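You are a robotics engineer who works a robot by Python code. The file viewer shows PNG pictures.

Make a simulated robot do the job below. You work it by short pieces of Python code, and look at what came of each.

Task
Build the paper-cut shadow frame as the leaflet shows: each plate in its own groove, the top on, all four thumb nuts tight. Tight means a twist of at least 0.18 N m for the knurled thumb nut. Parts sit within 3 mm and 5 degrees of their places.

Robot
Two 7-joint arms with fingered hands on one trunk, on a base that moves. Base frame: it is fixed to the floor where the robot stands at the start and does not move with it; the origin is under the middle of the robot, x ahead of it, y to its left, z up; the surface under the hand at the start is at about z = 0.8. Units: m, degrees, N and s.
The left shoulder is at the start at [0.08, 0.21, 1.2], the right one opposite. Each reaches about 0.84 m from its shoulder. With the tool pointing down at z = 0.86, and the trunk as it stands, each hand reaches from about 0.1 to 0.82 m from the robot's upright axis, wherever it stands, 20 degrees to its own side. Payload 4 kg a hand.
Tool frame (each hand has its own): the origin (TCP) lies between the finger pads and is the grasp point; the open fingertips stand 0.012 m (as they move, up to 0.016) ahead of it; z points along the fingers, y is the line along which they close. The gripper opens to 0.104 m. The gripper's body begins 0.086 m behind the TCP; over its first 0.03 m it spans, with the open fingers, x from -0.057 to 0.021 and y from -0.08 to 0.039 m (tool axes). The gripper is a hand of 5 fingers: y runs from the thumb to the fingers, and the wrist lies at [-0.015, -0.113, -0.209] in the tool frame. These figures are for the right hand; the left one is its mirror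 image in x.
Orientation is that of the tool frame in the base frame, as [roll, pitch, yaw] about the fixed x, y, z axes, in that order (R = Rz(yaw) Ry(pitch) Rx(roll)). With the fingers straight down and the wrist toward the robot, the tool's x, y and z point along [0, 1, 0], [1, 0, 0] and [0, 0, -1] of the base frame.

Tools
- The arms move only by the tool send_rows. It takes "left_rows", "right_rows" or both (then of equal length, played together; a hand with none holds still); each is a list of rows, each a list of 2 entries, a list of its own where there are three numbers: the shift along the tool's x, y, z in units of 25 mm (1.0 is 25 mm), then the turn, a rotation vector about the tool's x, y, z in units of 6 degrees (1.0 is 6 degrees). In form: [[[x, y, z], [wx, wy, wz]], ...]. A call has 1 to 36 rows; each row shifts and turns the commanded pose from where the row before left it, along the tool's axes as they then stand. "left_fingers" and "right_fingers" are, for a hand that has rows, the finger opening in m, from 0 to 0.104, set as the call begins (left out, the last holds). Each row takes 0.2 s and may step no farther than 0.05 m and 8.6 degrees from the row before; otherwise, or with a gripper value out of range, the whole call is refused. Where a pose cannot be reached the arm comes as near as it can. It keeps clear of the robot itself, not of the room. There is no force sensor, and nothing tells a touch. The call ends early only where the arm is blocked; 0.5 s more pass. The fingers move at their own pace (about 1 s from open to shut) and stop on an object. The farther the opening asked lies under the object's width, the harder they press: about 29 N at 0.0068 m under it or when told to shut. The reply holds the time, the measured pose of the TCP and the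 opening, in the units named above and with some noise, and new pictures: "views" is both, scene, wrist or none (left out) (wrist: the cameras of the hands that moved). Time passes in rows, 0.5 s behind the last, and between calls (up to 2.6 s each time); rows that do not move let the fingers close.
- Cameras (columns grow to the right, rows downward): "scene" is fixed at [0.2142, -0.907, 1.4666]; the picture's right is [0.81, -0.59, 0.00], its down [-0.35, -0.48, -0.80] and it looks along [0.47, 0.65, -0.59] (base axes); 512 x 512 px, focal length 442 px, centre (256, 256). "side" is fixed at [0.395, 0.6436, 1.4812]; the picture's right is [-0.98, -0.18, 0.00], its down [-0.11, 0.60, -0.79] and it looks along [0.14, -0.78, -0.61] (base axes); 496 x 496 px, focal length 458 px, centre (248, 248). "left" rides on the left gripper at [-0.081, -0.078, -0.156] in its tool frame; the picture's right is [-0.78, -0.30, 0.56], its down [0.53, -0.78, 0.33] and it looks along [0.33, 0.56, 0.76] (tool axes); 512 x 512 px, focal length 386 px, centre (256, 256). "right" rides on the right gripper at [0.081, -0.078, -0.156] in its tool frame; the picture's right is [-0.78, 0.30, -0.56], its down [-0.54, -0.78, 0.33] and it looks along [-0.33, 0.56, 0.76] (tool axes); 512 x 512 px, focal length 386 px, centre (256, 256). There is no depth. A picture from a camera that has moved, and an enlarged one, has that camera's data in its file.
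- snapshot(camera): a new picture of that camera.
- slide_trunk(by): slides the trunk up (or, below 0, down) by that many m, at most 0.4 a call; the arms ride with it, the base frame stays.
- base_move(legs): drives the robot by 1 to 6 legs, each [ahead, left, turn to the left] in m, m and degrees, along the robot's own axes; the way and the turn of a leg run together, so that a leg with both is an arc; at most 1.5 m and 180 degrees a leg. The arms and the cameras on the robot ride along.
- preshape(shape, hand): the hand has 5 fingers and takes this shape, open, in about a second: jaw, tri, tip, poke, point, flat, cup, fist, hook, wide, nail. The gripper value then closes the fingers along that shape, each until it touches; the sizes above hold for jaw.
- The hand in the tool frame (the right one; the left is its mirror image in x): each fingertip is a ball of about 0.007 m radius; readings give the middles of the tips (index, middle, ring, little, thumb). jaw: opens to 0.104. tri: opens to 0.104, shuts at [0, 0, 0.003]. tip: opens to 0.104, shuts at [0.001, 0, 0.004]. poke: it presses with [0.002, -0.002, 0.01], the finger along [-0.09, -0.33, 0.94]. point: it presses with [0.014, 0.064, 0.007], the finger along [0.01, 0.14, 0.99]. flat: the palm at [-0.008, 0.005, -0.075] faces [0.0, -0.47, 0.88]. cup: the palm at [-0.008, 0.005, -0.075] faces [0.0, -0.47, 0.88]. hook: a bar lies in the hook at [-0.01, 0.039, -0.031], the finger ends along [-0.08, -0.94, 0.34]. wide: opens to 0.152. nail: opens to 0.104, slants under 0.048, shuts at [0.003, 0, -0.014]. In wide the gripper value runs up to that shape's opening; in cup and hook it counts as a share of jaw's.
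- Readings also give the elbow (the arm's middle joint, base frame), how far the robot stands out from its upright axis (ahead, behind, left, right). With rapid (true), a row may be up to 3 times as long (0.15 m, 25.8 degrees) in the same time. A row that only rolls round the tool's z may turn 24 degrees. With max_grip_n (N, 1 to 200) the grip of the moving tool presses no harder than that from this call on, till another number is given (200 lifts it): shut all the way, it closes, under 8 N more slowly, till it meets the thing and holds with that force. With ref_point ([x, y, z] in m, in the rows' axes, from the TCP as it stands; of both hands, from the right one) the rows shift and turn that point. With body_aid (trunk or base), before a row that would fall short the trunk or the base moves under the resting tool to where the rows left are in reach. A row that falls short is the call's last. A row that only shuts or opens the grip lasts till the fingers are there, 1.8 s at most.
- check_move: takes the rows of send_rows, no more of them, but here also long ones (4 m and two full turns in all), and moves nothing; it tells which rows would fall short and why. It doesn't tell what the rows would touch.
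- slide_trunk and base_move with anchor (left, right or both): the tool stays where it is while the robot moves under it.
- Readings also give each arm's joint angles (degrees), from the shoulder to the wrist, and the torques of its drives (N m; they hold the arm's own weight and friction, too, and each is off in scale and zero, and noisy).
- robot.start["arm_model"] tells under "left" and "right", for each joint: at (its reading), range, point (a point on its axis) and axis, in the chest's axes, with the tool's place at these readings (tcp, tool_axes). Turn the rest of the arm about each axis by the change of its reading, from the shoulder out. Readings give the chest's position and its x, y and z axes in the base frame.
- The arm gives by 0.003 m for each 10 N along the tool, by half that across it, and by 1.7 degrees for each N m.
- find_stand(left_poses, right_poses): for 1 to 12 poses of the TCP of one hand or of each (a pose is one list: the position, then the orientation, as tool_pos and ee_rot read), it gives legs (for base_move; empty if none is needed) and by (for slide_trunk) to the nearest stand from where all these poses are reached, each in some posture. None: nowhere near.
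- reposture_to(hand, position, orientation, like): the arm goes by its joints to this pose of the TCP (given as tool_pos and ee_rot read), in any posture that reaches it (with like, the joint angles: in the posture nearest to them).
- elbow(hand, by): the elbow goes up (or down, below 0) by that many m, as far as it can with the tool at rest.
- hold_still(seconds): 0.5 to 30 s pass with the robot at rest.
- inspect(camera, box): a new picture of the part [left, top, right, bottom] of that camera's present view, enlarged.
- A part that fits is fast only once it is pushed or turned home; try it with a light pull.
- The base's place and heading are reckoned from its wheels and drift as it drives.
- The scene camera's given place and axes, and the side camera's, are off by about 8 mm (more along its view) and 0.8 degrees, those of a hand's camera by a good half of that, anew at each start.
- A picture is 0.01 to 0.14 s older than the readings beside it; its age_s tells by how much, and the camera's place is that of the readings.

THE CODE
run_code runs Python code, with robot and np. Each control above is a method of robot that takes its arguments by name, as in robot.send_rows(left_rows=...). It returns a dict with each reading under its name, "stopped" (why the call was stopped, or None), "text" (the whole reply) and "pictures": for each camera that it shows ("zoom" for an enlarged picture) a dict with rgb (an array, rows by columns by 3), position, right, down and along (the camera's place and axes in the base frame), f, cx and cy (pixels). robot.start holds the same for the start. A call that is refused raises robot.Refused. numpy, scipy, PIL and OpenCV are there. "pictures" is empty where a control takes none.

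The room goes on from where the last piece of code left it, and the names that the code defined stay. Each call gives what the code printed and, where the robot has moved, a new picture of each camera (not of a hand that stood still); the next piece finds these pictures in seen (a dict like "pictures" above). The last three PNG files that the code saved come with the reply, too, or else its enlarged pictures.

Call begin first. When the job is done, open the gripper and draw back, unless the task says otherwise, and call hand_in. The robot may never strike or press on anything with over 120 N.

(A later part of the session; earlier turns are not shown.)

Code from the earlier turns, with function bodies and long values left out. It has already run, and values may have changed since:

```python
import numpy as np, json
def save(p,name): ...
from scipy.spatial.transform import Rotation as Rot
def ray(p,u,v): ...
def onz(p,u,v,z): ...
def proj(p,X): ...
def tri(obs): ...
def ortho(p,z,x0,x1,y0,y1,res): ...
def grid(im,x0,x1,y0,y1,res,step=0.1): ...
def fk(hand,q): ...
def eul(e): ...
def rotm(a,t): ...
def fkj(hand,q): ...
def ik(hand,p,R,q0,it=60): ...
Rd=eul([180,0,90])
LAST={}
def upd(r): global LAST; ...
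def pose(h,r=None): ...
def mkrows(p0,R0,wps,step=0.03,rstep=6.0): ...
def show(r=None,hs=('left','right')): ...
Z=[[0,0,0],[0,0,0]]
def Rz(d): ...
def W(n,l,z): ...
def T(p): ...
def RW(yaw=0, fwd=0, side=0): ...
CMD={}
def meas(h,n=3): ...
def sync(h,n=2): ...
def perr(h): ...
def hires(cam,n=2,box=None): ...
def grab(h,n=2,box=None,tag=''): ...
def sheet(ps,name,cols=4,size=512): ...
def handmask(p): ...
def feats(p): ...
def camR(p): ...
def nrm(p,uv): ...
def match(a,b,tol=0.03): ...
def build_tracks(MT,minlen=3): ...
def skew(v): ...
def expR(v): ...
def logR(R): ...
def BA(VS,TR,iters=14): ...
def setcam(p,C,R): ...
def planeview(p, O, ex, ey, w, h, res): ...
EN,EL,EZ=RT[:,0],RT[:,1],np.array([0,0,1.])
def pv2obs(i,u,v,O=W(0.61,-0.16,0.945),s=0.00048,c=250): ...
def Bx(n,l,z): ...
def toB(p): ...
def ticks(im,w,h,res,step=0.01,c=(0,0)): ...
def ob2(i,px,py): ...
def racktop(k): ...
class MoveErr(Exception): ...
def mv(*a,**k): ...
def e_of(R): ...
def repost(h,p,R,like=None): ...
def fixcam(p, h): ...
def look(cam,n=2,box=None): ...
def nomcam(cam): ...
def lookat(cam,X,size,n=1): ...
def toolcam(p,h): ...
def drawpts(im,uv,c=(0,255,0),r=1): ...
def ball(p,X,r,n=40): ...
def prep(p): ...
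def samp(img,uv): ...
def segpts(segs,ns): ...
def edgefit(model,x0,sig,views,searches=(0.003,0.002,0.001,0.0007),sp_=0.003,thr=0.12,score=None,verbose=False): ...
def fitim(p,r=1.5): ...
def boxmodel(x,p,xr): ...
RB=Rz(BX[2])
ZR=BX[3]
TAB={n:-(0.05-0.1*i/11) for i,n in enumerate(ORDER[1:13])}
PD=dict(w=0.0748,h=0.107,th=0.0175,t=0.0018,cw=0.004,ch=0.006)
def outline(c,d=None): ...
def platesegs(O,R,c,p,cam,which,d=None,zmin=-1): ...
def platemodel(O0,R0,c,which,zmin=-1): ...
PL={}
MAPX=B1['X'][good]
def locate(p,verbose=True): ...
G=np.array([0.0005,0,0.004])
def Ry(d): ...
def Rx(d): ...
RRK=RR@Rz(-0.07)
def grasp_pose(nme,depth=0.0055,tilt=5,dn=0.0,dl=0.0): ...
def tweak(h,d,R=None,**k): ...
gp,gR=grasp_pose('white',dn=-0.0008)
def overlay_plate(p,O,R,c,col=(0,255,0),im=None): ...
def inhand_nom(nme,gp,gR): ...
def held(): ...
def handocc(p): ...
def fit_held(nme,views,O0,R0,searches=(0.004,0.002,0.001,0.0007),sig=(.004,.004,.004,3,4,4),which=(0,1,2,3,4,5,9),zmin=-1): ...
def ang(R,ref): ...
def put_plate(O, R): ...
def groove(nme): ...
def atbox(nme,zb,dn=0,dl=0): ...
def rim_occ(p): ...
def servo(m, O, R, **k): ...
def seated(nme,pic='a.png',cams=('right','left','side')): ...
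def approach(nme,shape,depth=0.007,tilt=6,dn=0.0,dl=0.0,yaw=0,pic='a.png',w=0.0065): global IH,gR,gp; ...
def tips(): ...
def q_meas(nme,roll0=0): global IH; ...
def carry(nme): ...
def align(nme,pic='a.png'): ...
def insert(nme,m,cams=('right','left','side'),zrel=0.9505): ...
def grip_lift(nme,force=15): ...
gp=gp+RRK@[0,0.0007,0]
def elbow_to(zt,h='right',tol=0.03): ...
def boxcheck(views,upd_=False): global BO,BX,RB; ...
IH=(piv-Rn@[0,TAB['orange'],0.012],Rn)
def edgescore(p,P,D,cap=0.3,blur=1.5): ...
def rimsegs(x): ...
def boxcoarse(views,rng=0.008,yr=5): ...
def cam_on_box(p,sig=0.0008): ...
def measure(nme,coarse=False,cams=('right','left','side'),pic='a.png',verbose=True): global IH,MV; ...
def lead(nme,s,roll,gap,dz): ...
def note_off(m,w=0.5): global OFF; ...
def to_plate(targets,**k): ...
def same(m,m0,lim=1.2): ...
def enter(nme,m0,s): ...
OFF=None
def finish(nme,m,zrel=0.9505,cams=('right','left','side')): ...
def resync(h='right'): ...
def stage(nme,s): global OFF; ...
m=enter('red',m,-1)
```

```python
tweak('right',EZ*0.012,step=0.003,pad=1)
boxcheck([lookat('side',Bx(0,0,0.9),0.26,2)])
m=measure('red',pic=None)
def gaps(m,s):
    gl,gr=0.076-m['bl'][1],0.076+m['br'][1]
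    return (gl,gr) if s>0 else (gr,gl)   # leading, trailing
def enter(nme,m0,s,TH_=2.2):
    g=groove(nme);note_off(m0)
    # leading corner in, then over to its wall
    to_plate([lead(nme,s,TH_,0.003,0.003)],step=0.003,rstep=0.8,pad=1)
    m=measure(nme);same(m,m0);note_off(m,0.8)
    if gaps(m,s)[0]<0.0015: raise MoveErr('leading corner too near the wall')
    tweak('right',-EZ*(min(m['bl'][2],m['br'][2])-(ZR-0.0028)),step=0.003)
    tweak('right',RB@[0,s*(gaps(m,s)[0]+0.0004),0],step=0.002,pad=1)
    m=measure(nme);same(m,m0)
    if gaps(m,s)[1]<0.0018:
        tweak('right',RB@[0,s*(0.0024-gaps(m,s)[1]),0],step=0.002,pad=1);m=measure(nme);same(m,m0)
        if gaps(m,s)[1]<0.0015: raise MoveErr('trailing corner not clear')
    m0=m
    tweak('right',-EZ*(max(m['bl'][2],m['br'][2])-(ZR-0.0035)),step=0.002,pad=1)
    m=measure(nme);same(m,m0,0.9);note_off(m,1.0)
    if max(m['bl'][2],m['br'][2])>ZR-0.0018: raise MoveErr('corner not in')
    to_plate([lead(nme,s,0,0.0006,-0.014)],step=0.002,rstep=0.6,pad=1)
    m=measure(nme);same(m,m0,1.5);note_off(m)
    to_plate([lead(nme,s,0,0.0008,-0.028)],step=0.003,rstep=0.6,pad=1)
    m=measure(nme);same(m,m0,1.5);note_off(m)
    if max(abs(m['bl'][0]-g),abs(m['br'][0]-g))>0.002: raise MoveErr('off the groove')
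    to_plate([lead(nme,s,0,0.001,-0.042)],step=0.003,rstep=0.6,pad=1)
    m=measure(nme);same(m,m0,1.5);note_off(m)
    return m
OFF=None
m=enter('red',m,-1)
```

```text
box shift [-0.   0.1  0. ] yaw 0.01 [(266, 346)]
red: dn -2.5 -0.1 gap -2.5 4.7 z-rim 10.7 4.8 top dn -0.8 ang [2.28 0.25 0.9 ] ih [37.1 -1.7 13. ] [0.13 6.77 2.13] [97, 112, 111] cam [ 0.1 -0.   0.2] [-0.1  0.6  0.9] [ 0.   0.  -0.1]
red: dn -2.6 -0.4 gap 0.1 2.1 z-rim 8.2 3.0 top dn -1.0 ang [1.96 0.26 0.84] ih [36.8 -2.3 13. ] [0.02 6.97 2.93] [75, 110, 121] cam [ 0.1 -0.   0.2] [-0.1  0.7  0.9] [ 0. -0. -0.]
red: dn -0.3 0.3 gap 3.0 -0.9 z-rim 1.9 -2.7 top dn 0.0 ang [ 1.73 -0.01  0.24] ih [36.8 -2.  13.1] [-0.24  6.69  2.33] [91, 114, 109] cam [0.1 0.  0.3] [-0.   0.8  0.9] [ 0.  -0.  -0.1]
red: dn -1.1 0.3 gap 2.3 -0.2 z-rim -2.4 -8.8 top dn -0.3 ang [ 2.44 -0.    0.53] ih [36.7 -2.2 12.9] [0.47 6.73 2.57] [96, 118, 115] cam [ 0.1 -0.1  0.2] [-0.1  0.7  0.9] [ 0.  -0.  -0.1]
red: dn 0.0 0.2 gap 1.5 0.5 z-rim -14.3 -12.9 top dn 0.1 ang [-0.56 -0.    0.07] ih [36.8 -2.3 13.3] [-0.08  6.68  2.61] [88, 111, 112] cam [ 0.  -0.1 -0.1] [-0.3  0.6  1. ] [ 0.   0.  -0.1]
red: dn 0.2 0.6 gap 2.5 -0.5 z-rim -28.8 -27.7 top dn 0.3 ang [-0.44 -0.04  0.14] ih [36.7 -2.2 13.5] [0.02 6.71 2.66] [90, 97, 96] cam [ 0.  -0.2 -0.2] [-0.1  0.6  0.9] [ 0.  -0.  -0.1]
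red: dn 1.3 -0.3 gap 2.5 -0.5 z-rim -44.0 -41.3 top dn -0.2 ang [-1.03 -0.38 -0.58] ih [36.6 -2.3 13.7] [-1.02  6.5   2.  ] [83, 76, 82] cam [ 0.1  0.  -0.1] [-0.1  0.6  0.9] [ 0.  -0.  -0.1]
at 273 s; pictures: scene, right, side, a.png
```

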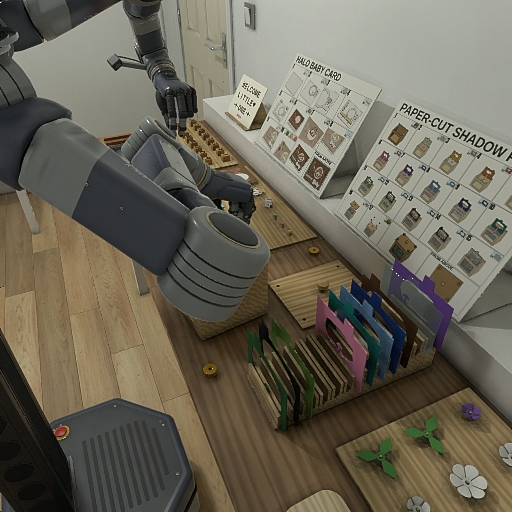

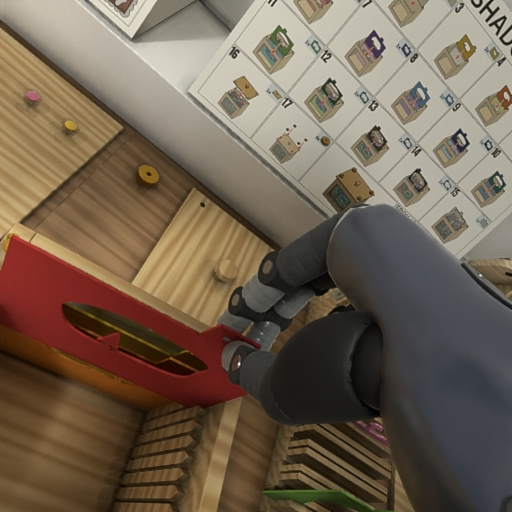

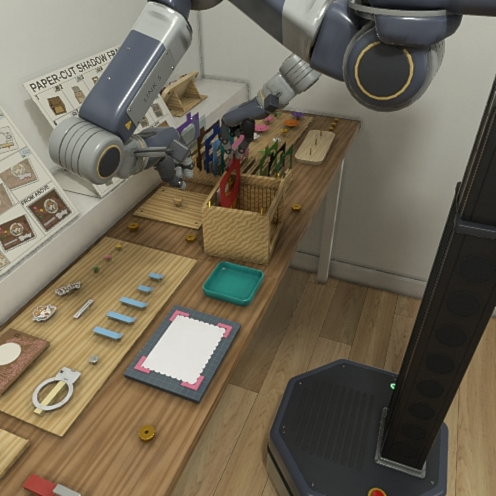

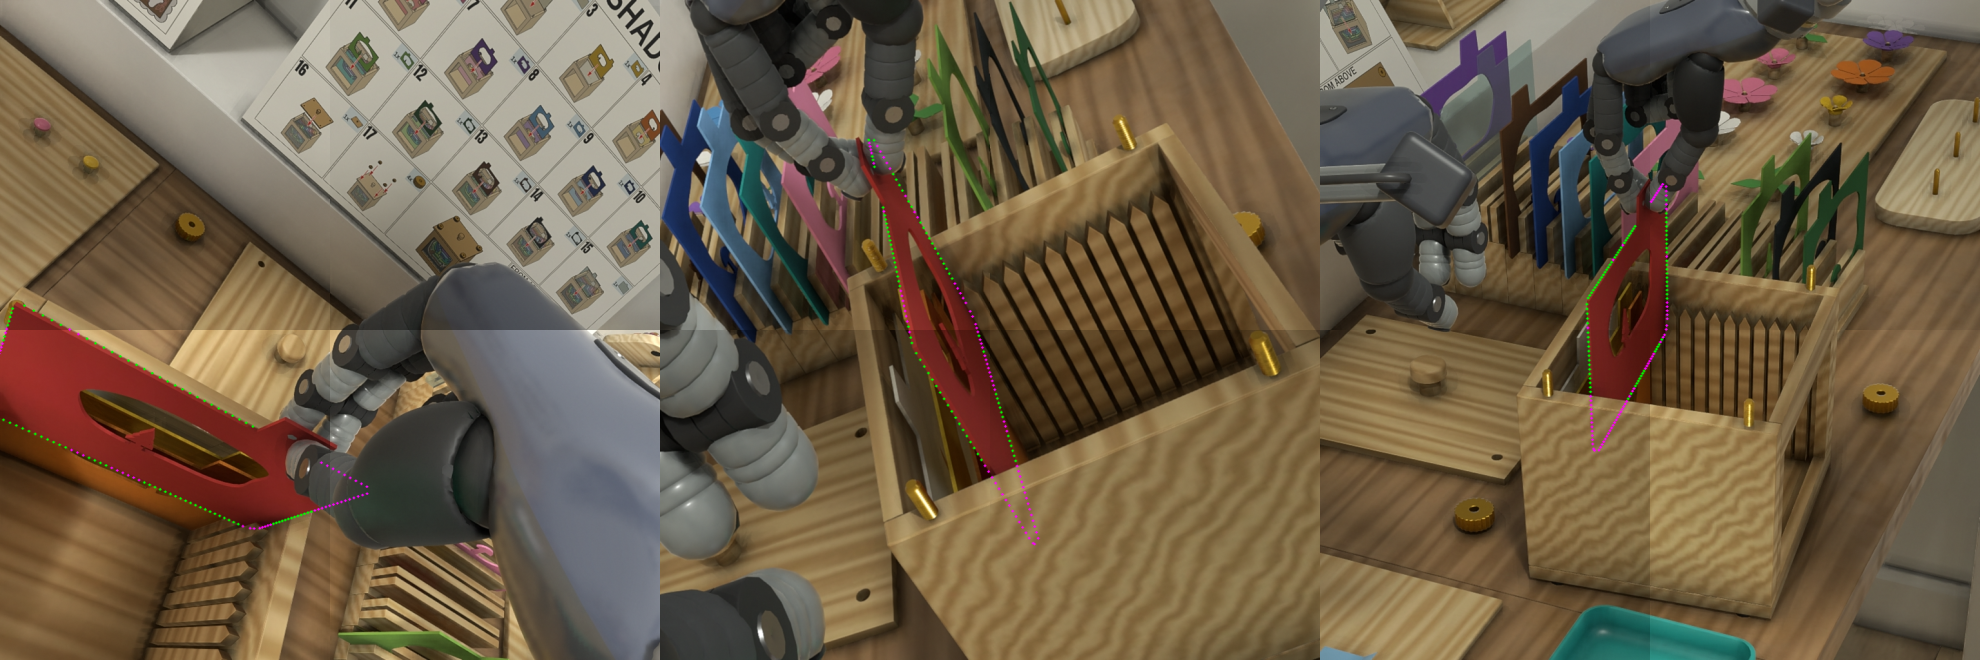

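```python
p,Rc=CMD['right'];mv('right',(p,RB@Rx(0.4)@RB.T@Rc))
finish('red',m)
```

```text
red seated: d [ 0.1 -0.6 -0.7] ang [-0.05  0.04 -0.26] [(67, 84), (55, 84), (49, 84)]
box shift [-0.1  0.2  0. ] yaw 0.01 [(308, 346)]
at 280 s; pictures: scene, right, side, a.png
```

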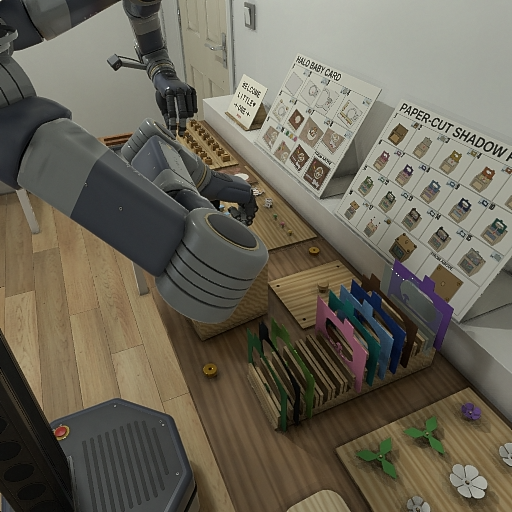

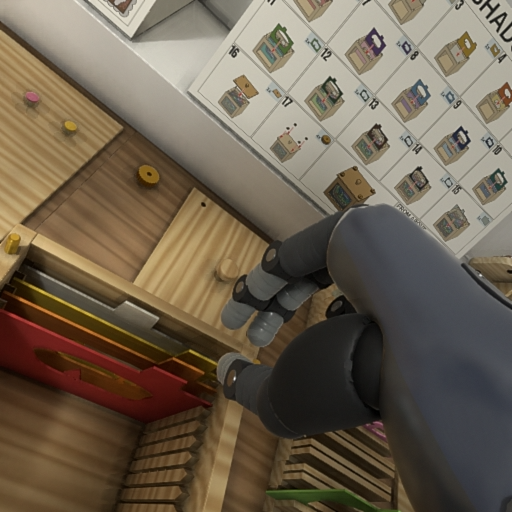

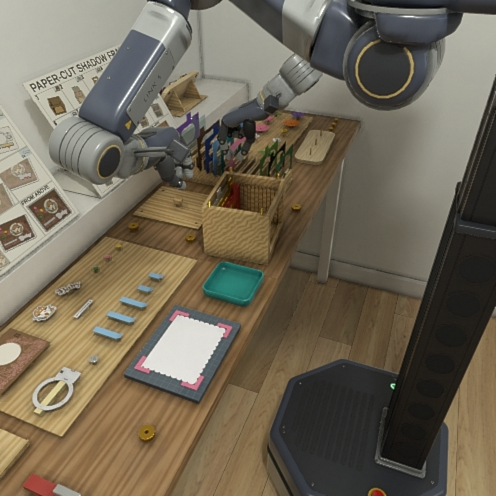

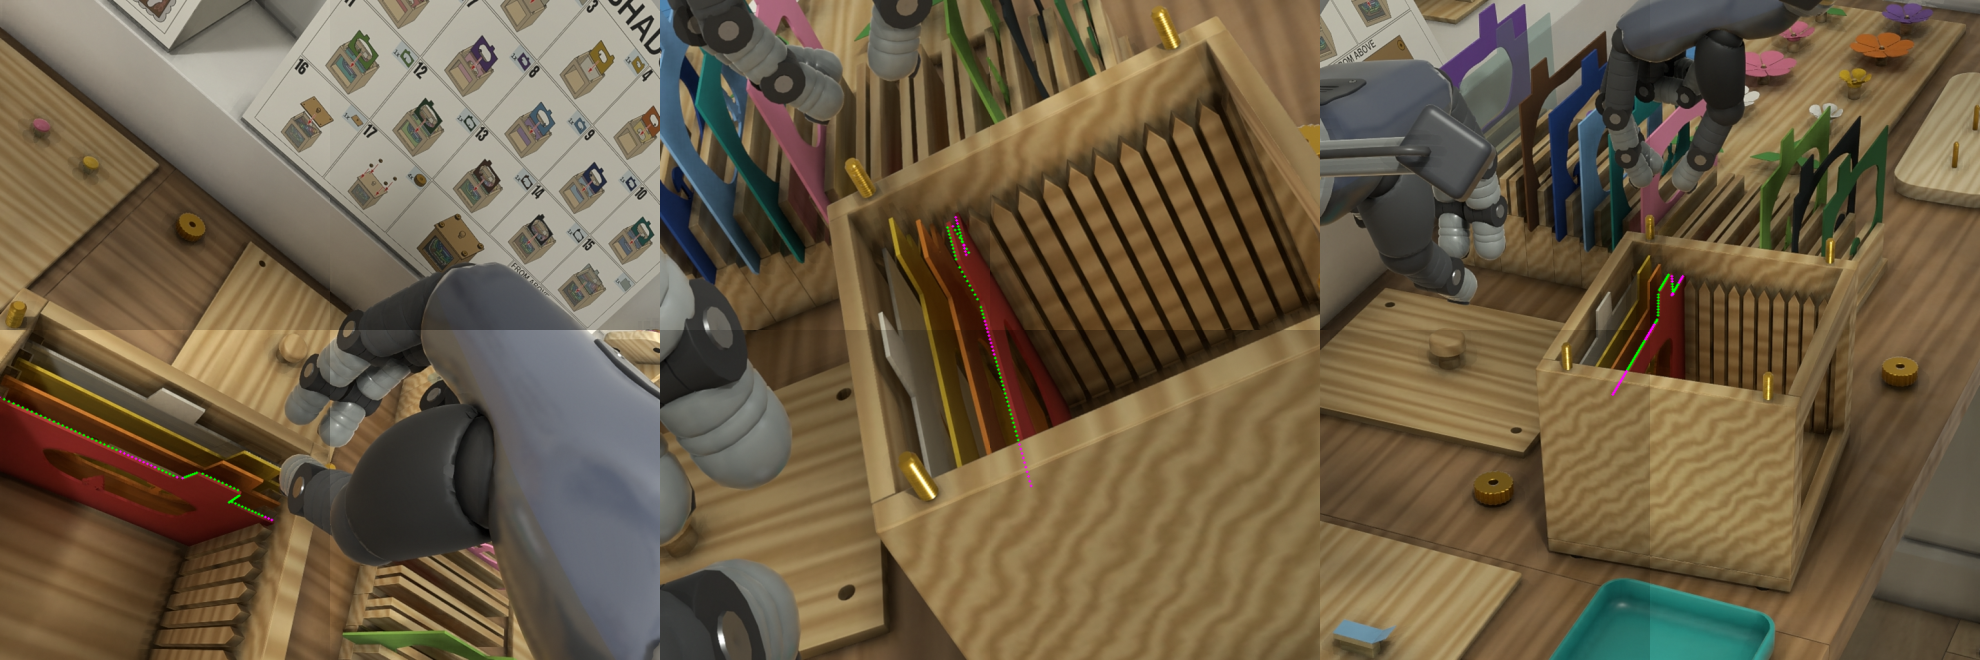

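```python
def approach(nme,shape='tri',depth=0.007,tilt=6,dn=0.0,dl=-0.0007,yaw=0,pic='b.png',w=0.0065):
    global gp,gR,IH
    O,R=PL[nme];P=O+R@[dn,TAB[nme]+dl,PD['th']-depth];gR=RRK@Rz(yaw)@Ry(-tilt)@Rd;gp=P-gR@G
    p0,R0=CMD['right'];zc=max(p0[2],1.04)
    if LAST['right_shape']!=shape: upd(robot.preshape(shape=shape,hand='right'))
    mv('right',[(np.r_[p0[:2],zc],R0),(np.r_[gp[:2],max(gp[2]+0.05,1.02)],gR),(gp+EZ*0.024,gR,0.015)],fingers=w,pad=1)
    z=look('right');locate(z,False);handocc(z);tp=z['tool'][0];err=tp-CMD['right'][0]
    S=platesegs(O,R,TAB[nme],z,(z['position']-O)@R,(0,5,6,7,8,9),zmin=-0.03);P_,D_=segpts(S,[12]*len(S))
    _,a,b=max((edgescore(z,P_+R@[a,b,0],D_,0.3,1.5)-200*np.hypot(a,b),a,b) for a in np.arange(-.003,.0031,.0005) for b in np.arange(-.005,.0051,.0005))
    x,sd,info=edgefit(platemodel(O+R@[a,b,0],R,TAB[nme],[0,5,6,7,8,9],-0.03),[0]*6,[.001,.001,.0003,.1,.3,.2],[z],searches=(0.001,0.0007),sp_=0.002)
    x[:2]+=[a,b];d=R@x[:3];print(nme,'hand err',np.round(T(err)*1e3,1),'plate shift',np.round(x[:3]*1e3,1),info,'w',LAST['right_gripper_width'])
    if np.linalg.norm(err)>0.004 or np.linalg.norm(d)>0.0045: save(fitim(z) if 0 else z,'a.png');raise MoveErr('large error')
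    PL[nme]=(O+d,R);gp=gp+d;tgt=gp-err
    mv('right',[(tgt+EZ*0.02,gR),(tgt,gR,0.004)],pad=1)
    IH=inhand_nom(nme,gp,gR);tips()
    if pic:
        zs=[lookat('right',gp,0.06),lookat('scene',gp,0.1),lookat('side',gp,0.1)]
        sheet([overlay_plate(q,*PL[nme],TAB[nme]) for q in zs],pic,3,400)
resync()
approach('pink');grip_lift('pink');carry('pink');m=stage('pink',-1)
```

```text
pink hand err [-0.7  1.3  0.3] plate shift [-1.8 -0.2 -0. ] [(65, 98)] w 0.0048
w 0.0048 tips [0.0078, 0.0108, 0.0043] [-0.0091, 0.0102, 0.0033] [0.0006, -0.011, 0.0036] (array([-0.5,  0.4, -0.7]), array([0.2 , 0.1 , 0.04]))
w 0.0 tips [0.0093, 0.0045, 0.004] [-0.0088, 0.0051, 0.0024] [0.0001, -0.0059, 0.0018] (array([-0.4,  0.3, -0.9]), array([ 0.2 ,  0.1 , -0.06]))
w 0.0 tips [0.0093, 0.0045, 0.004] [-0.0091, 0.0053, 0.0032] [0.0006, -0.0062, 0.0017] (array([ 0.3, -0.4, -0.3]), array([ 0.3 ,  0.09, -0.06]))
lifted [-0.26  0.11  0.64] [ 0.5 -0.7 40.8] [(28, 56)]
right [0.5841, -0.2874, 1.0962] [174.0, -0.3, 84.7] w 0.0 q [35.4, 89.1, -100.1, 129.3, 39.5, -83.9, 94.4] el [0.4339, -0.5899, 1.3314]
elbow [0.4125, -0.586, 1.2242] [37.2, 69.7, -90.7, 129.2, 30.5, -95.4, 78.2]
pink: dn 0.2 1.4 gap 3.4 -1.3 z-rim 39.2 43.0 top dn 0.3 ang [-1.44 -0.26  0.43] ih [24.3 -0.9 13.9] [-1.64  5.61  0.62] [116, 114, 121] cam [0.1 0.2 0.1] [-0.1  0.6  0.9] [ 0.   0.  -0.1]
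pink: dn -0.9 -0.1 gap 1.8 0.3 z-rim 11.5 6.5 top dn -0.7 ang [ 1.91 -0.12  0.32] ih [24.3 -1.  14. ] [-1.75  5.64  0.61] [115, 119, 118] cam [ 0.1 -0.1 -0.2] [-0.1  0.7  0.9] [ 0.  -0.  -0.1]
pink: dn -0.7 -1.3 gap -1.6 3.8 z-rim 12.3 5.3 top dn -0.8 ang [ 2.67  0.1  -0.2 ] ih [24.2 -1.  14. ] [-1.68  5.6   0.59] [117, 121, 120] cam [ 0.1 -0.1 -0.1] [-0.1  0.5  0.9] [ 0.  -0.  -0.1]
at 300 s; pictures: scene, right, side, b.png, a.png
```

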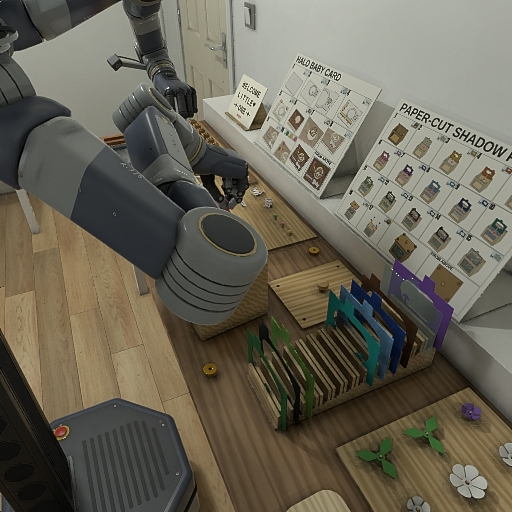

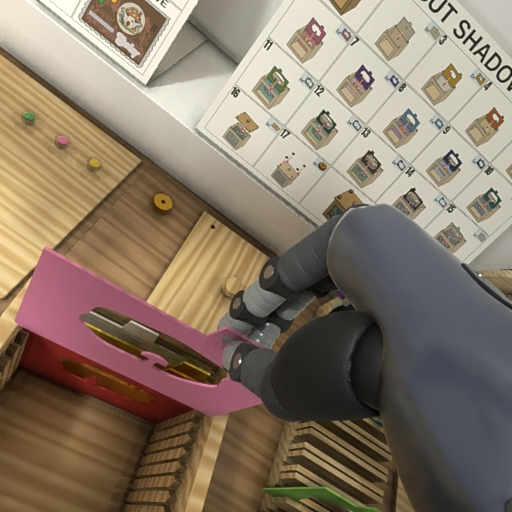

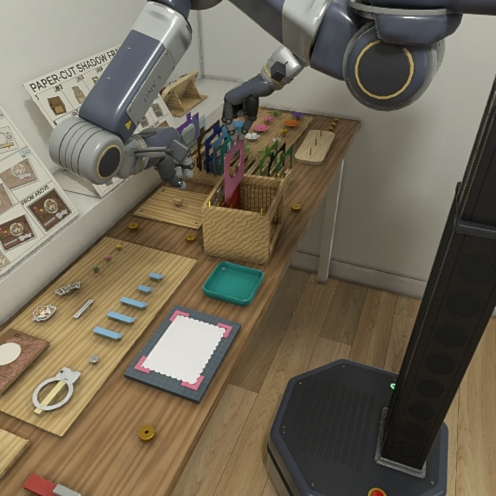

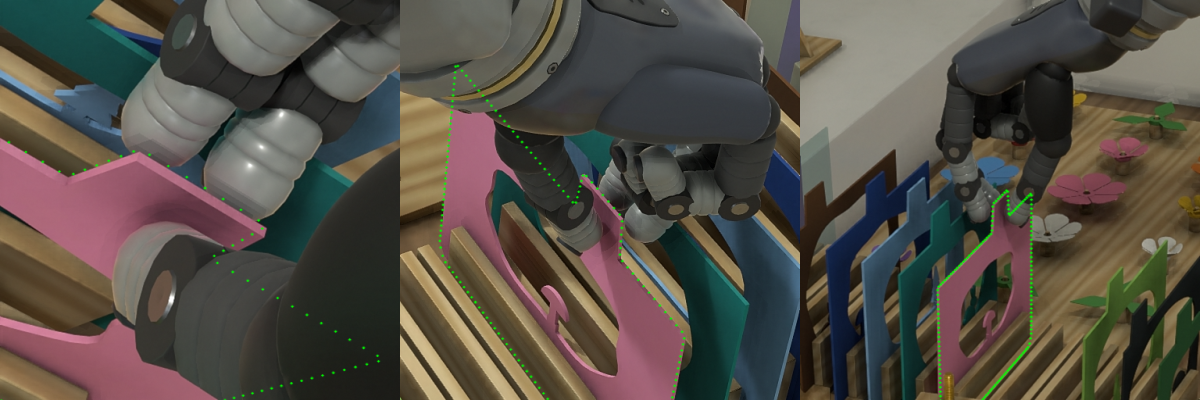

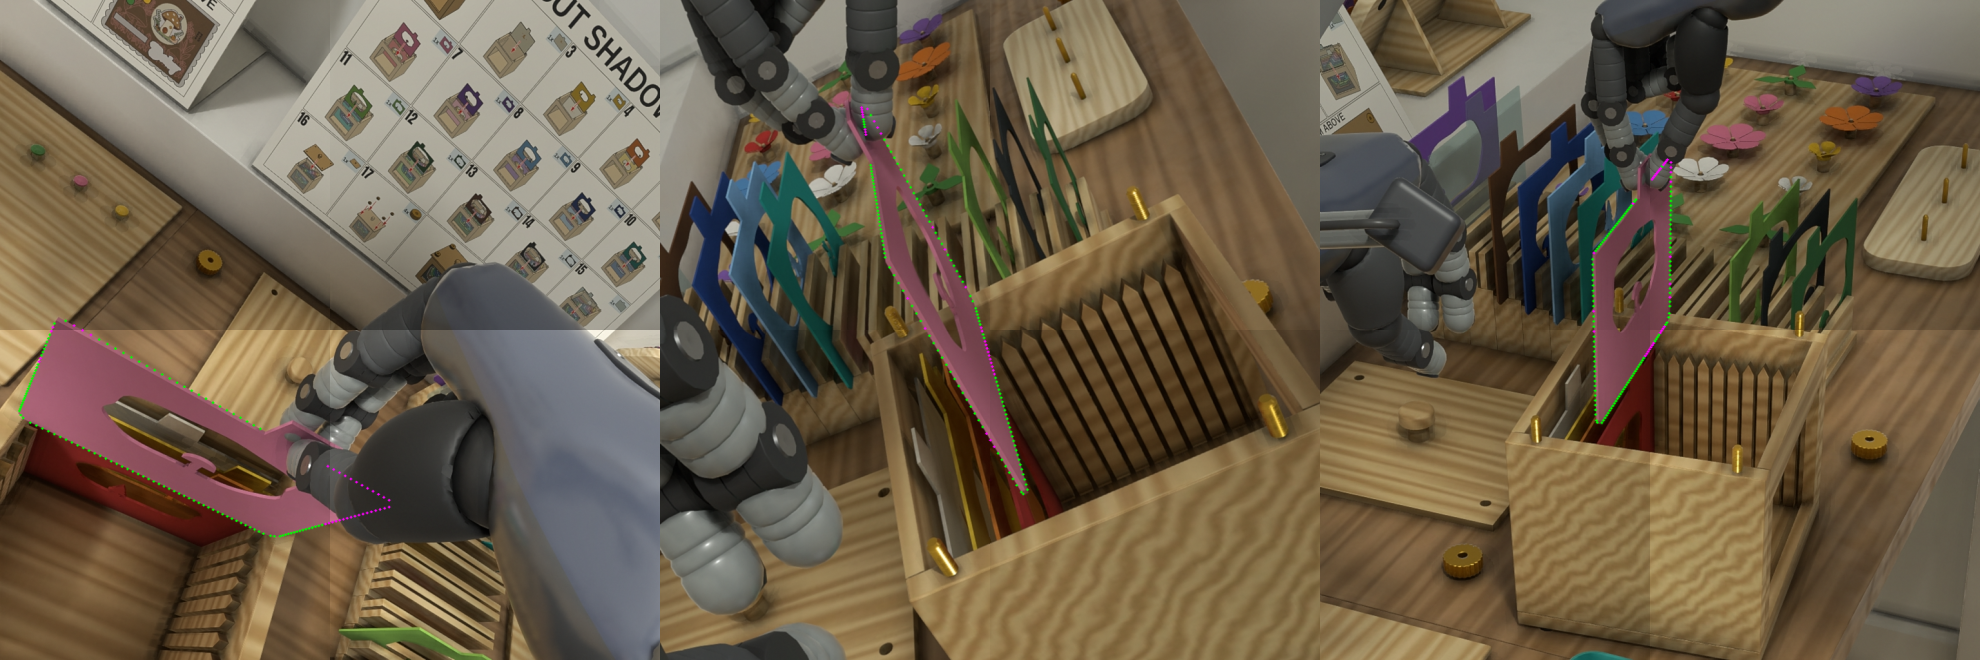

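```python
m=enter('pink',m,-1);finish('pink',m)
```

```text
pink: dn -0.1 -0.6 gap -1.9 4.1 z-rim 10.5 3.6 top dn -0.2 ang [ 2.67  0.09 -0.19] ih [24.3 -1.  14. ] [-1.7   5.61  0.6 ] [117, 122, 117] cam [ 0.1 -0.1 -0.1] [-0.1  0.6  0.9] [ 0. -0. -0.]
pink: dn -2.4 1.7 gap -0.5 2.8 z-rim 3.9 -5.2 top dn -0.6 ang [ 3.48 -0.17  1.55] ih [25.4 -1.7 14.6] [-0.81  5.41  2.3 ] [89, 62, 81] cam [ 0.1 -0.   0.5] [-0.1  0.7  0.9] [ 0.  -0.  -0.1]
Traceback (most recent call last):
  File "code55", line 2, in <module>
    m=enter('pink',m,-1);finish('pink',m)
  File "code52", line 16, in enter
    m=measure(nme);same(m,m0)
                   ~~~~^^^^^^
  File "code48", line 14, in same
    if abs(m['ih']-m0['ih']).max()>lim: raise MoveErr('plate turned in the hand')
                                        ^^^^^^^^^^^^^^^^^^^^^^^^^^^^^^^^^^^^^^^^^
MoveErr: plate turned in the hand
at 302 s; pictures: scene, right, side, a.png
```

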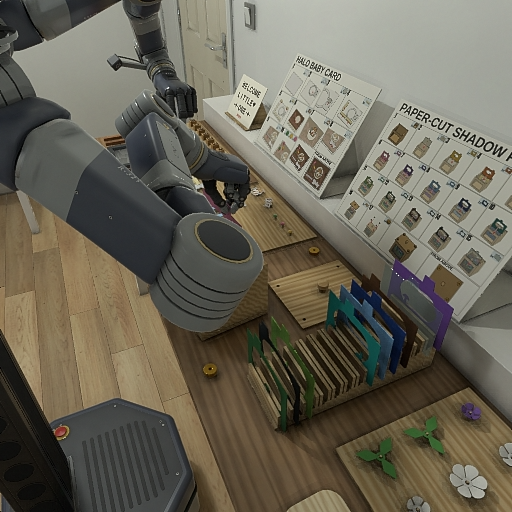

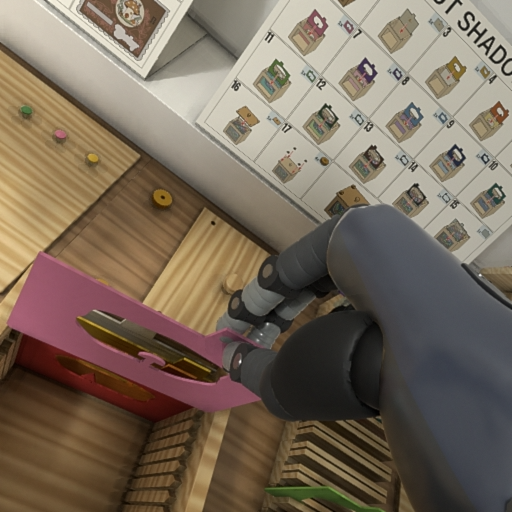

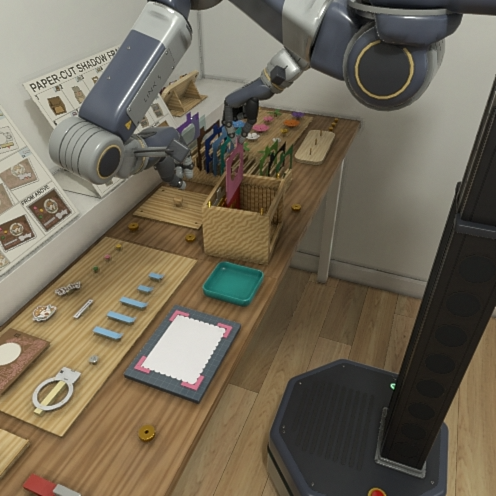

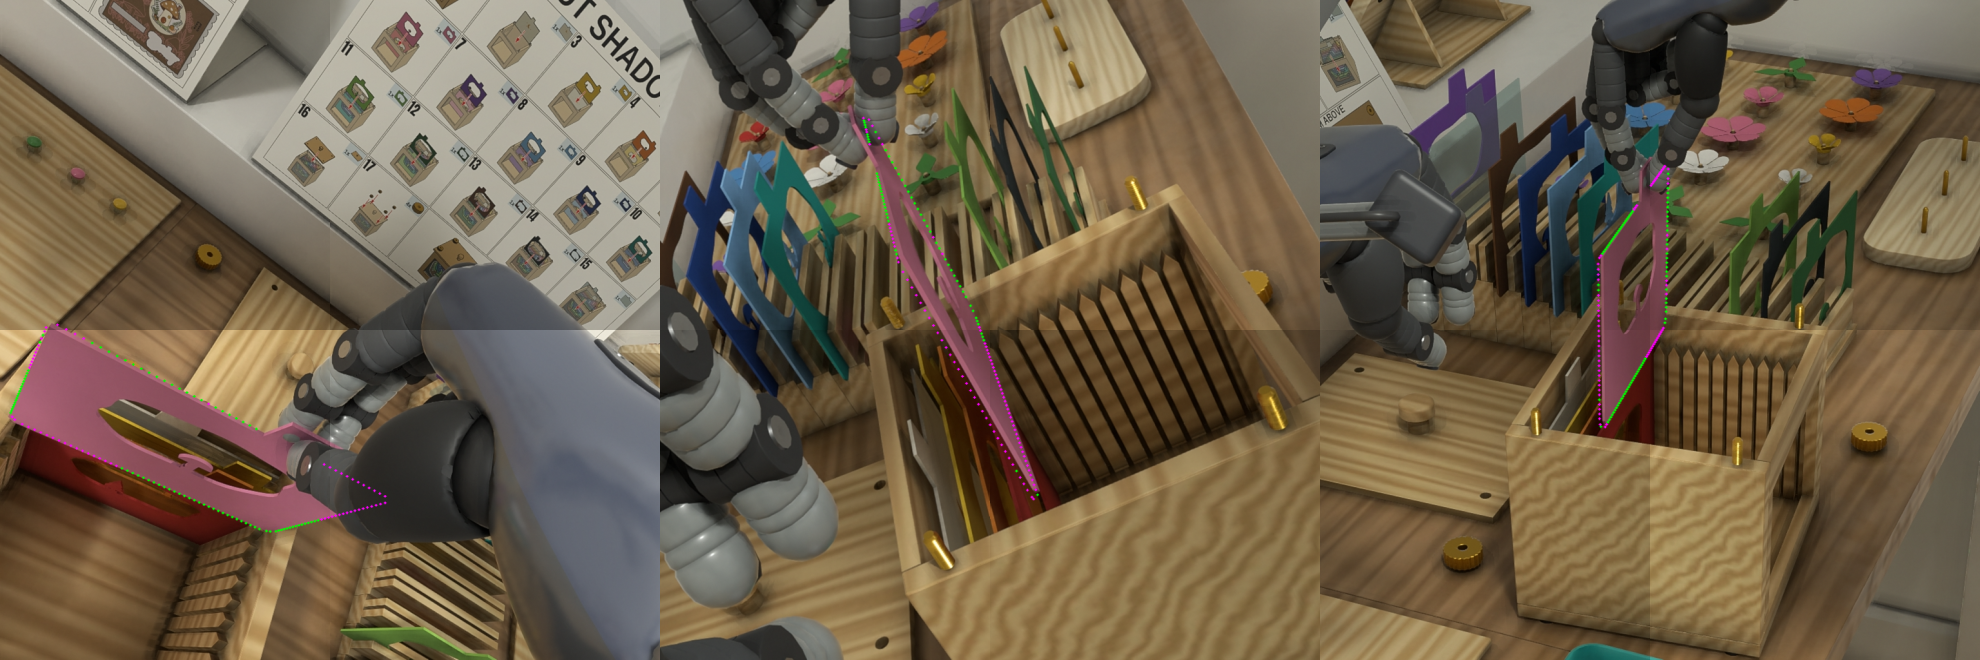

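```python
tips();m=measure('pink',coarse=True);m=measure('pink');print(m['bl'],m['br'])
z=lookat('left',Bx(0.025,-0.075,0.935),0.05);z2=lookat('side',Bx(0.025,-0.075,0.935),0.05);z3=lookat('right',Bx(0.025,-0.075,0.935),0.05);z4=lookat('right',CMD['right'][0],0.05)
sheet([z,z2,z3,z4],'b.png',4,500)
```

```text
w 0.0 tips [0.01, 0.0039, 0.0048] [-0.0084, 0.005, 0.0038] [-0.0007, -0.0065, 0.0034] (array([ 0.1, -0.7,  2.4]), array([ 0.24,  0.17, -0.1 ]))
pink: dn -3.9 1.7 gap -0.3 2.8 z-rim 6.0 -4.4 top dn -1.0 ang [ 3.96 -0.02  2.12] ih [24.6 -2.  13.1] [-0.3   5.59  2.84] [114, 127, 117] cam [0.1 0.  0.5] [-0.1  0.7  0.9] [ 0.  -0.  -0.1]
pink: dn -3.9 1.7 gap -0.4 2.8 z-rim 6.0 -4.4 top dn -1.0 ang [ 3.97 -0.03  2.12] ih [24.5 -2.  13.1] [-0.29  5.58  2.85] [114, 127, 117] cam [0.1 0.  0.5] [-0.1  0.7  0.9] [ 0.  -0.  -0.1]
[0.021  0.0764 0.9413] [ 0.0266 -0.0732  0.931 ]
at 302 s; pictures: a.png, b.png
```

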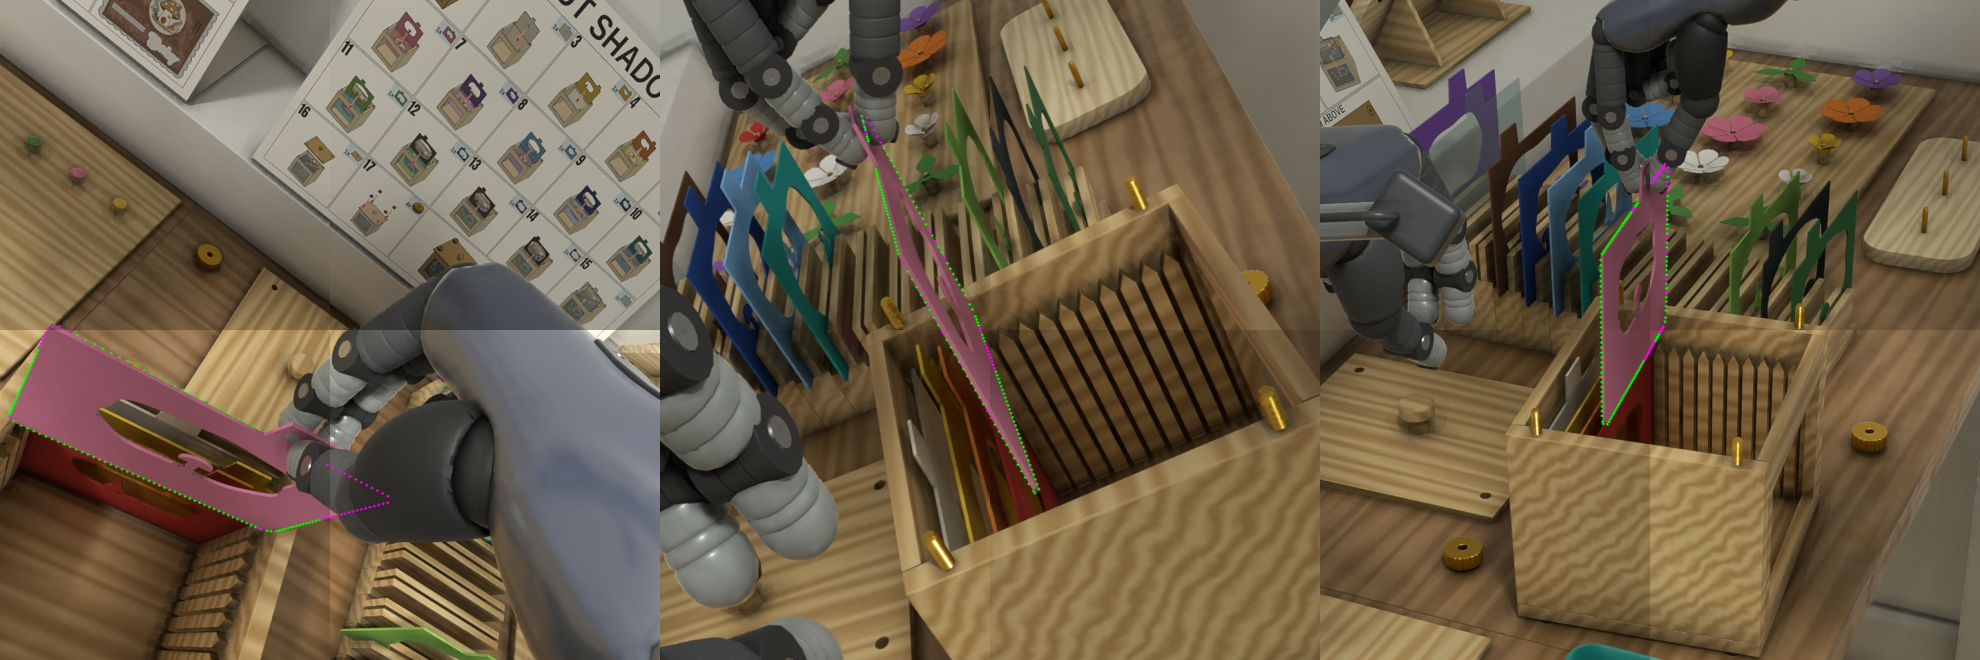

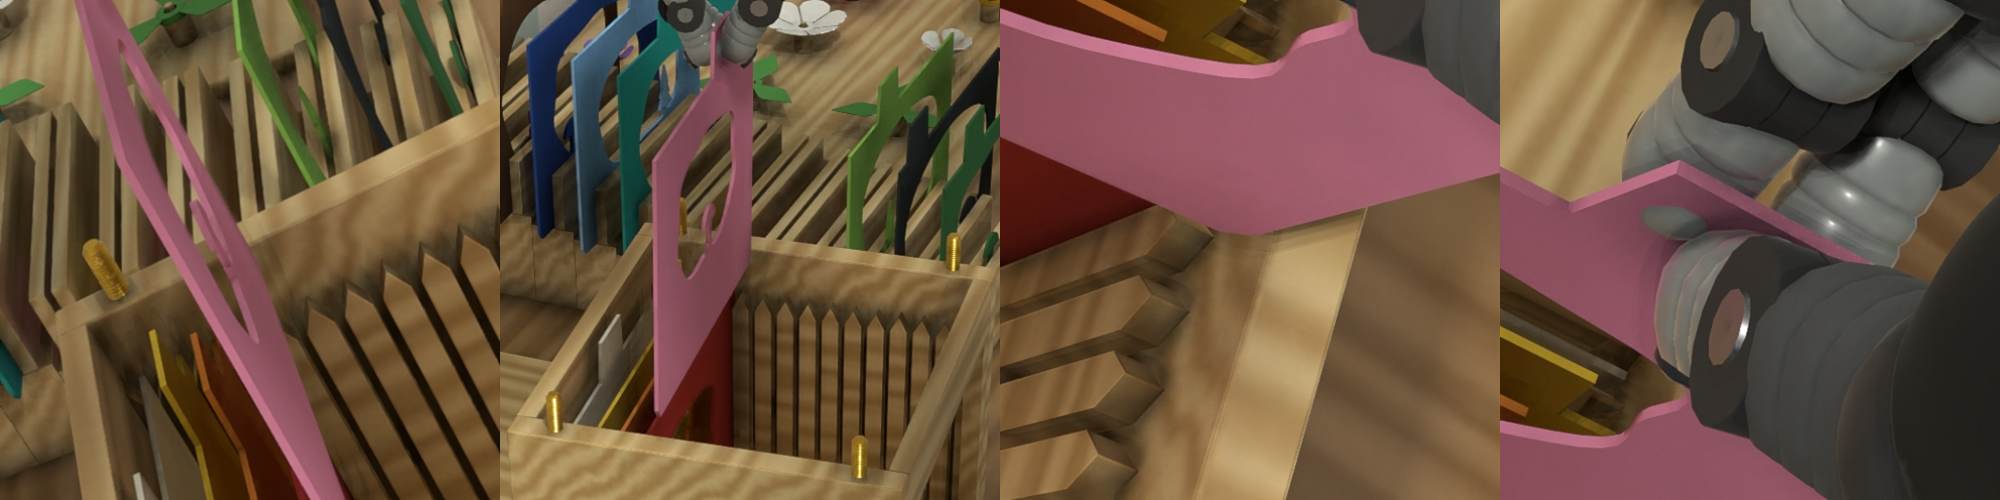

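```python
def meas2(nme,**k):
    global IH
    ih=IH;m=measure(nme,**k)
    ref=LASTINL.get(nme,0)
    if m['inl']<0.8*ref or abs(ang(IH[1],ih[1])).max()>0.7:
        IH=ih;m=measure(nme,coarse=True,**k)
    LASTINL[nme]=m['inl'];return m
LASTINL={}
def goplate(m,O,R,rtol=0.5,**k):
    # keep the hand's attitude unless the plate is more than rtol off; place the middle of the lower edge
    a=ang(m['R'],R);a=np.where(abs(a)>rtol,a*0.25*(abs(a)<1.5),a);Rn=R@expR(np.radians(a));b=np.array([0,0,-PD['h']])
    return servo(m,O+R@b-Rn@b,Rn,**k)
def enter(nme,m,s,TH_=2.2,cams=('right','left','side')):
    g=groove(nme);LASTINL[nme]=m['inl']
    for it in range(14):
        zl,zt=(m['bl'][2]-ZR,m['br'][2]-ZR) if s>0 else (m['br'][2]-ZR,m['bl'][2]-ZR)
        gl,gt=gaps(m,s);dn=max(abs(m['bl'][0]-g),abs(m['br'][0]-g));dnm=(m['bl'][0]+m['br'][0])/2-g
        if m['inl']<150: raise MoveErr('poor fit')
        if max(zl,zt)<-0.0018: break
        if zl>-0.001:      # leading corner still out
            if zl<0.001 and gl<0.0007: tweak('right',EZ*0.006,step=0.003,pad=1)
            elif gl>0.0014 and dn<0.0025 and 0.004<zt-zl<0.009:
                tweak('right',-EZ*(zl+0.0025),step=0.003);tweak('right',RB@[-dnm*0.7,s*(gl-0.0008),0],step=0.0015,pad=1)
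            else: goplate(m,*lead(nme,s,TH_,0.0028,0.004),step=0.003,rstep=0.8,pad=1)
        elif zt<0.0008 and gt<0.0005: tweak('right',EZ*0.0035,step=0.002,pad=1)
        elif dn>0.0025 or zt-zl>0.009: 
            tweak('right',EZ*(0.004-zl),step=0.003,pad=1)
        elif gt<0.0013: tweak('right',RB@[0,s*(0.0017-gt),0],step=0.0015,pad=1)
        else: tweak('right',-EZ*(zt+0.0035),step=0.002,pad=1)
        m=meas2(nme,cams=cams)
    else: raise MoveErr('no entry')
    for zz in(-0.013,-0.013,-0.028,-0.042):
        zc=max(m['bl'][2],m['br'][2])-ZR;dn=max(abs(m['bl'][0]-g),abs(m['br'][0]-g))
        if zz==-0.013 and abs(zc-zz)<0.002 and dn<0.0012 and abs(m['ang'][0])<0.7: continue
        if zz<-0.02 and dn>0.0022: raise MoveErr('off the groove')
        m0=m;goplate(m,*lead(nme,s,0,0.001,zz),step=0.003,rstep=0.6,pad=1)
        m=meas2(nme,cams=cams)
        if zz<-0.02 and (max(m['bl'][2],m['br'][2])-ZR>zz+0.004): raise MoveErr('plate held back')
    return m
m=enter('pink',m,-1)
```

```text
pink: dn -3.5 2.2 gap -0.4 2.9 z-rim 14.3 4.0 top dn -0.8 ang [ 3.92 -0.14  2.17] ih [24.6 -2.2 13.2] [-0.33  5.54  2.88] [114, 128, 112] cam [ 0.2 -0.  -0.2] [-0.1  0.6  0.9] [ 0.  -0.  -0.1]
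pink: dn -1.2 -1.0 gap -0.7 2.8 z-rim 9.6 4.2 top dn -0.8 ang [2.08 0.15 0.08] ih [24.6 -2.1 13.2] [-0.25  5.54  2.93] [117, 119, 118] cam [0.1 0.  0.2] [-0.1  0.6  0.9] [ 0.  -0.1 -0. ]
pink: dn -0.5 -0.5 gap 2.1 -0.0 z-rim 3.3 -2.0 top dn -0.2 ang [ 2.05  0.16 -0.02] ih [24.6 -2.2 13.1] [-0.27  5.6   2.85] [117, 117, 118] cam [ 0.1 -0.1 -0. ] [-0.   0.6  0.9] [ 0. -0. -0.]
pink: dn 0.3 0.2 gap 2.0 0.2 z-rim -2.8 -9.4 top dn 0.5 ang [ 2.54  0.11 -0.  ] ih [24.7 -2.1 12.8] [0.27 5.55 2.91] [107, 119, 121] cam [ 0.  -0.1  0.1] [-0.1  0.7  0.9] [ 0.  -0.  -0.1]
pink: dn -0.1 0.1 gap 1.2 0.8 z-rim -14.8 -13.2 top dn 0.2 ang [-0.6   0.15  0.06] ih [24.6 -2.2 13.1] [-0.21  5.66  2.93] [116, 112, 104] cam [ 0.1  0.  -0.1] [-0.1  0.5  0.9] [ 0.  -0.  -0.1]
pink: dn 1.1 -0.2 gap 2.5 -0.5 z-rim -28.4 -26.8 top dn -0.1 ang [-0.58 -0.31 -0.49] ih [24.6 -2.1 13.1] [-0.66  5.35  2.43] [112, 95, 96] cam [0.1 0.2 0. ] [-0.   0.5  0.9] [ 0.  -0.  -0.1]
pink: dn 1.2 0.1 gap 1.5 0.5 z-rim -43.4 -42.4 top dn -0.4 ang [-0.39 -0.59 -0.43] ih [24.6 -2.1 13.3] [-0.91  5.29  2.42] [99, 83, 80] cam [0.  0.  0.1] [-0.   0.6  0.9] [ 0.  -0.  -0.1]
at 311 s; pictures: scene, right, side, a.png
```

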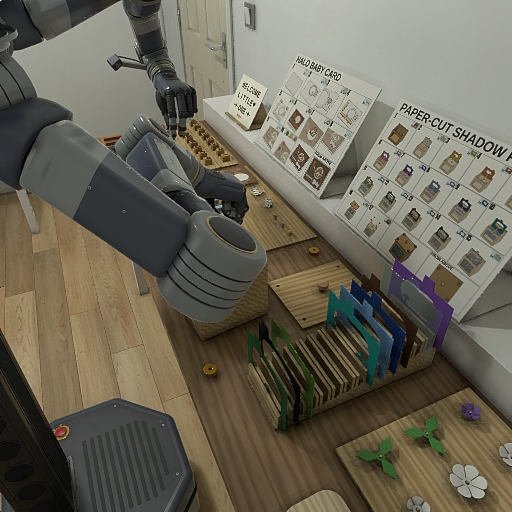

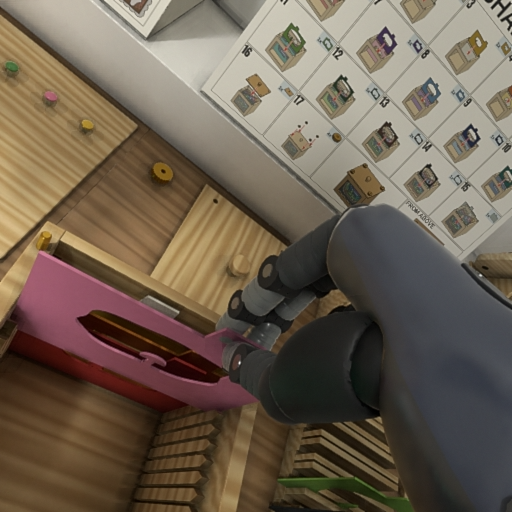

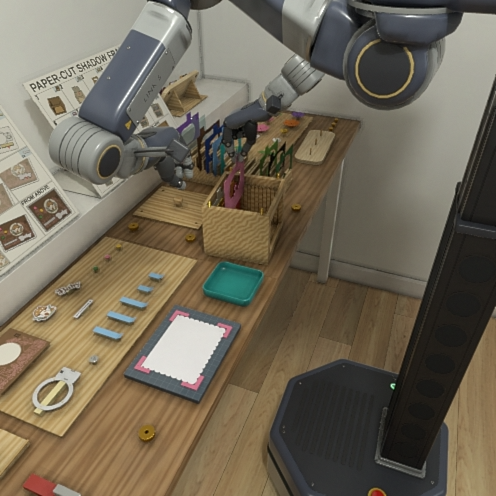

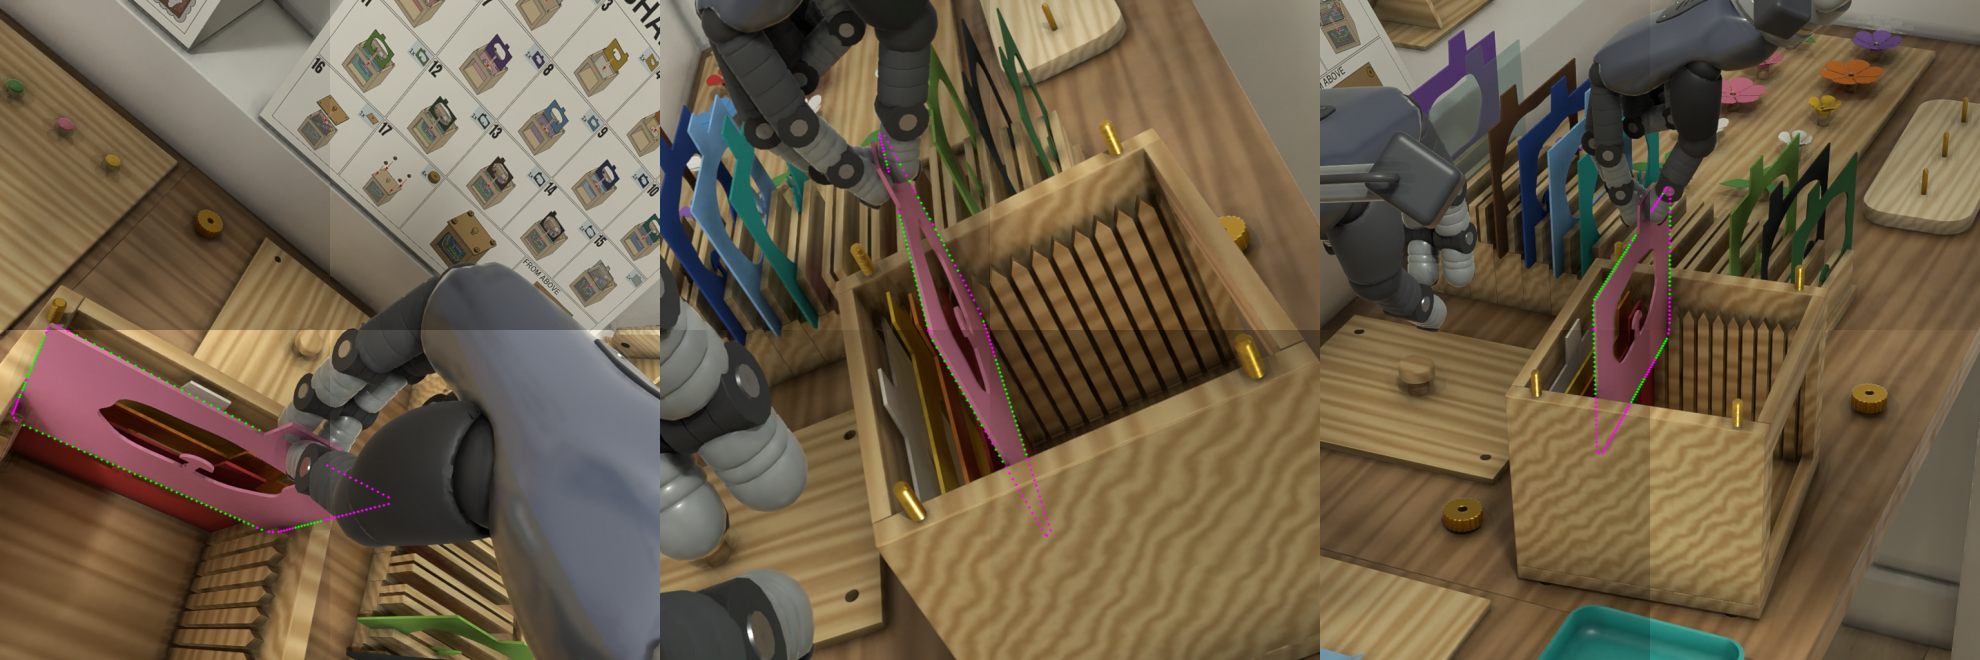

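```python
finish('pink',m)
xt=T(MAPX);k=(xt[:,0]>0.93)&(xt[:,1]<-0.2)&(xt[:,1]>-0.5)&(xt[:,2]>0.88)
A=np.c_[np.ones(k.sum()),xt[k,1],xt[k,2]];c=np.linalg.lstsq(A,xt[k,0],rcond=None)[0];print(c,xt[k].min(0),xt[k].max(0),[c@[1,-0.45,z] for z in (0.9,0.97,1.1)],T(PL['purple'][0]))
```

```text
pink seated: d [ 0.5 -0.1 -0.4] ang [ 0.17  0.01 -0.3 ] [(80, 85), (55, 85), (48, 85)]
box shift [-0.1  0.3  0. ] yaw 0.01 [(314, 346)]
[0.4341 0.0169 0.5786] [ 0.949  -0.483   0.9003] [ 1.0937 -0.2003  1.1462] [np.float64(0.9472539310384609), np.float64(0.9877583639992888), np.float64(1.0629808823551126)] [ 0.8915 -0.4344  0.9628]
at 318 s; pictures: scene, right, side, a.png
```

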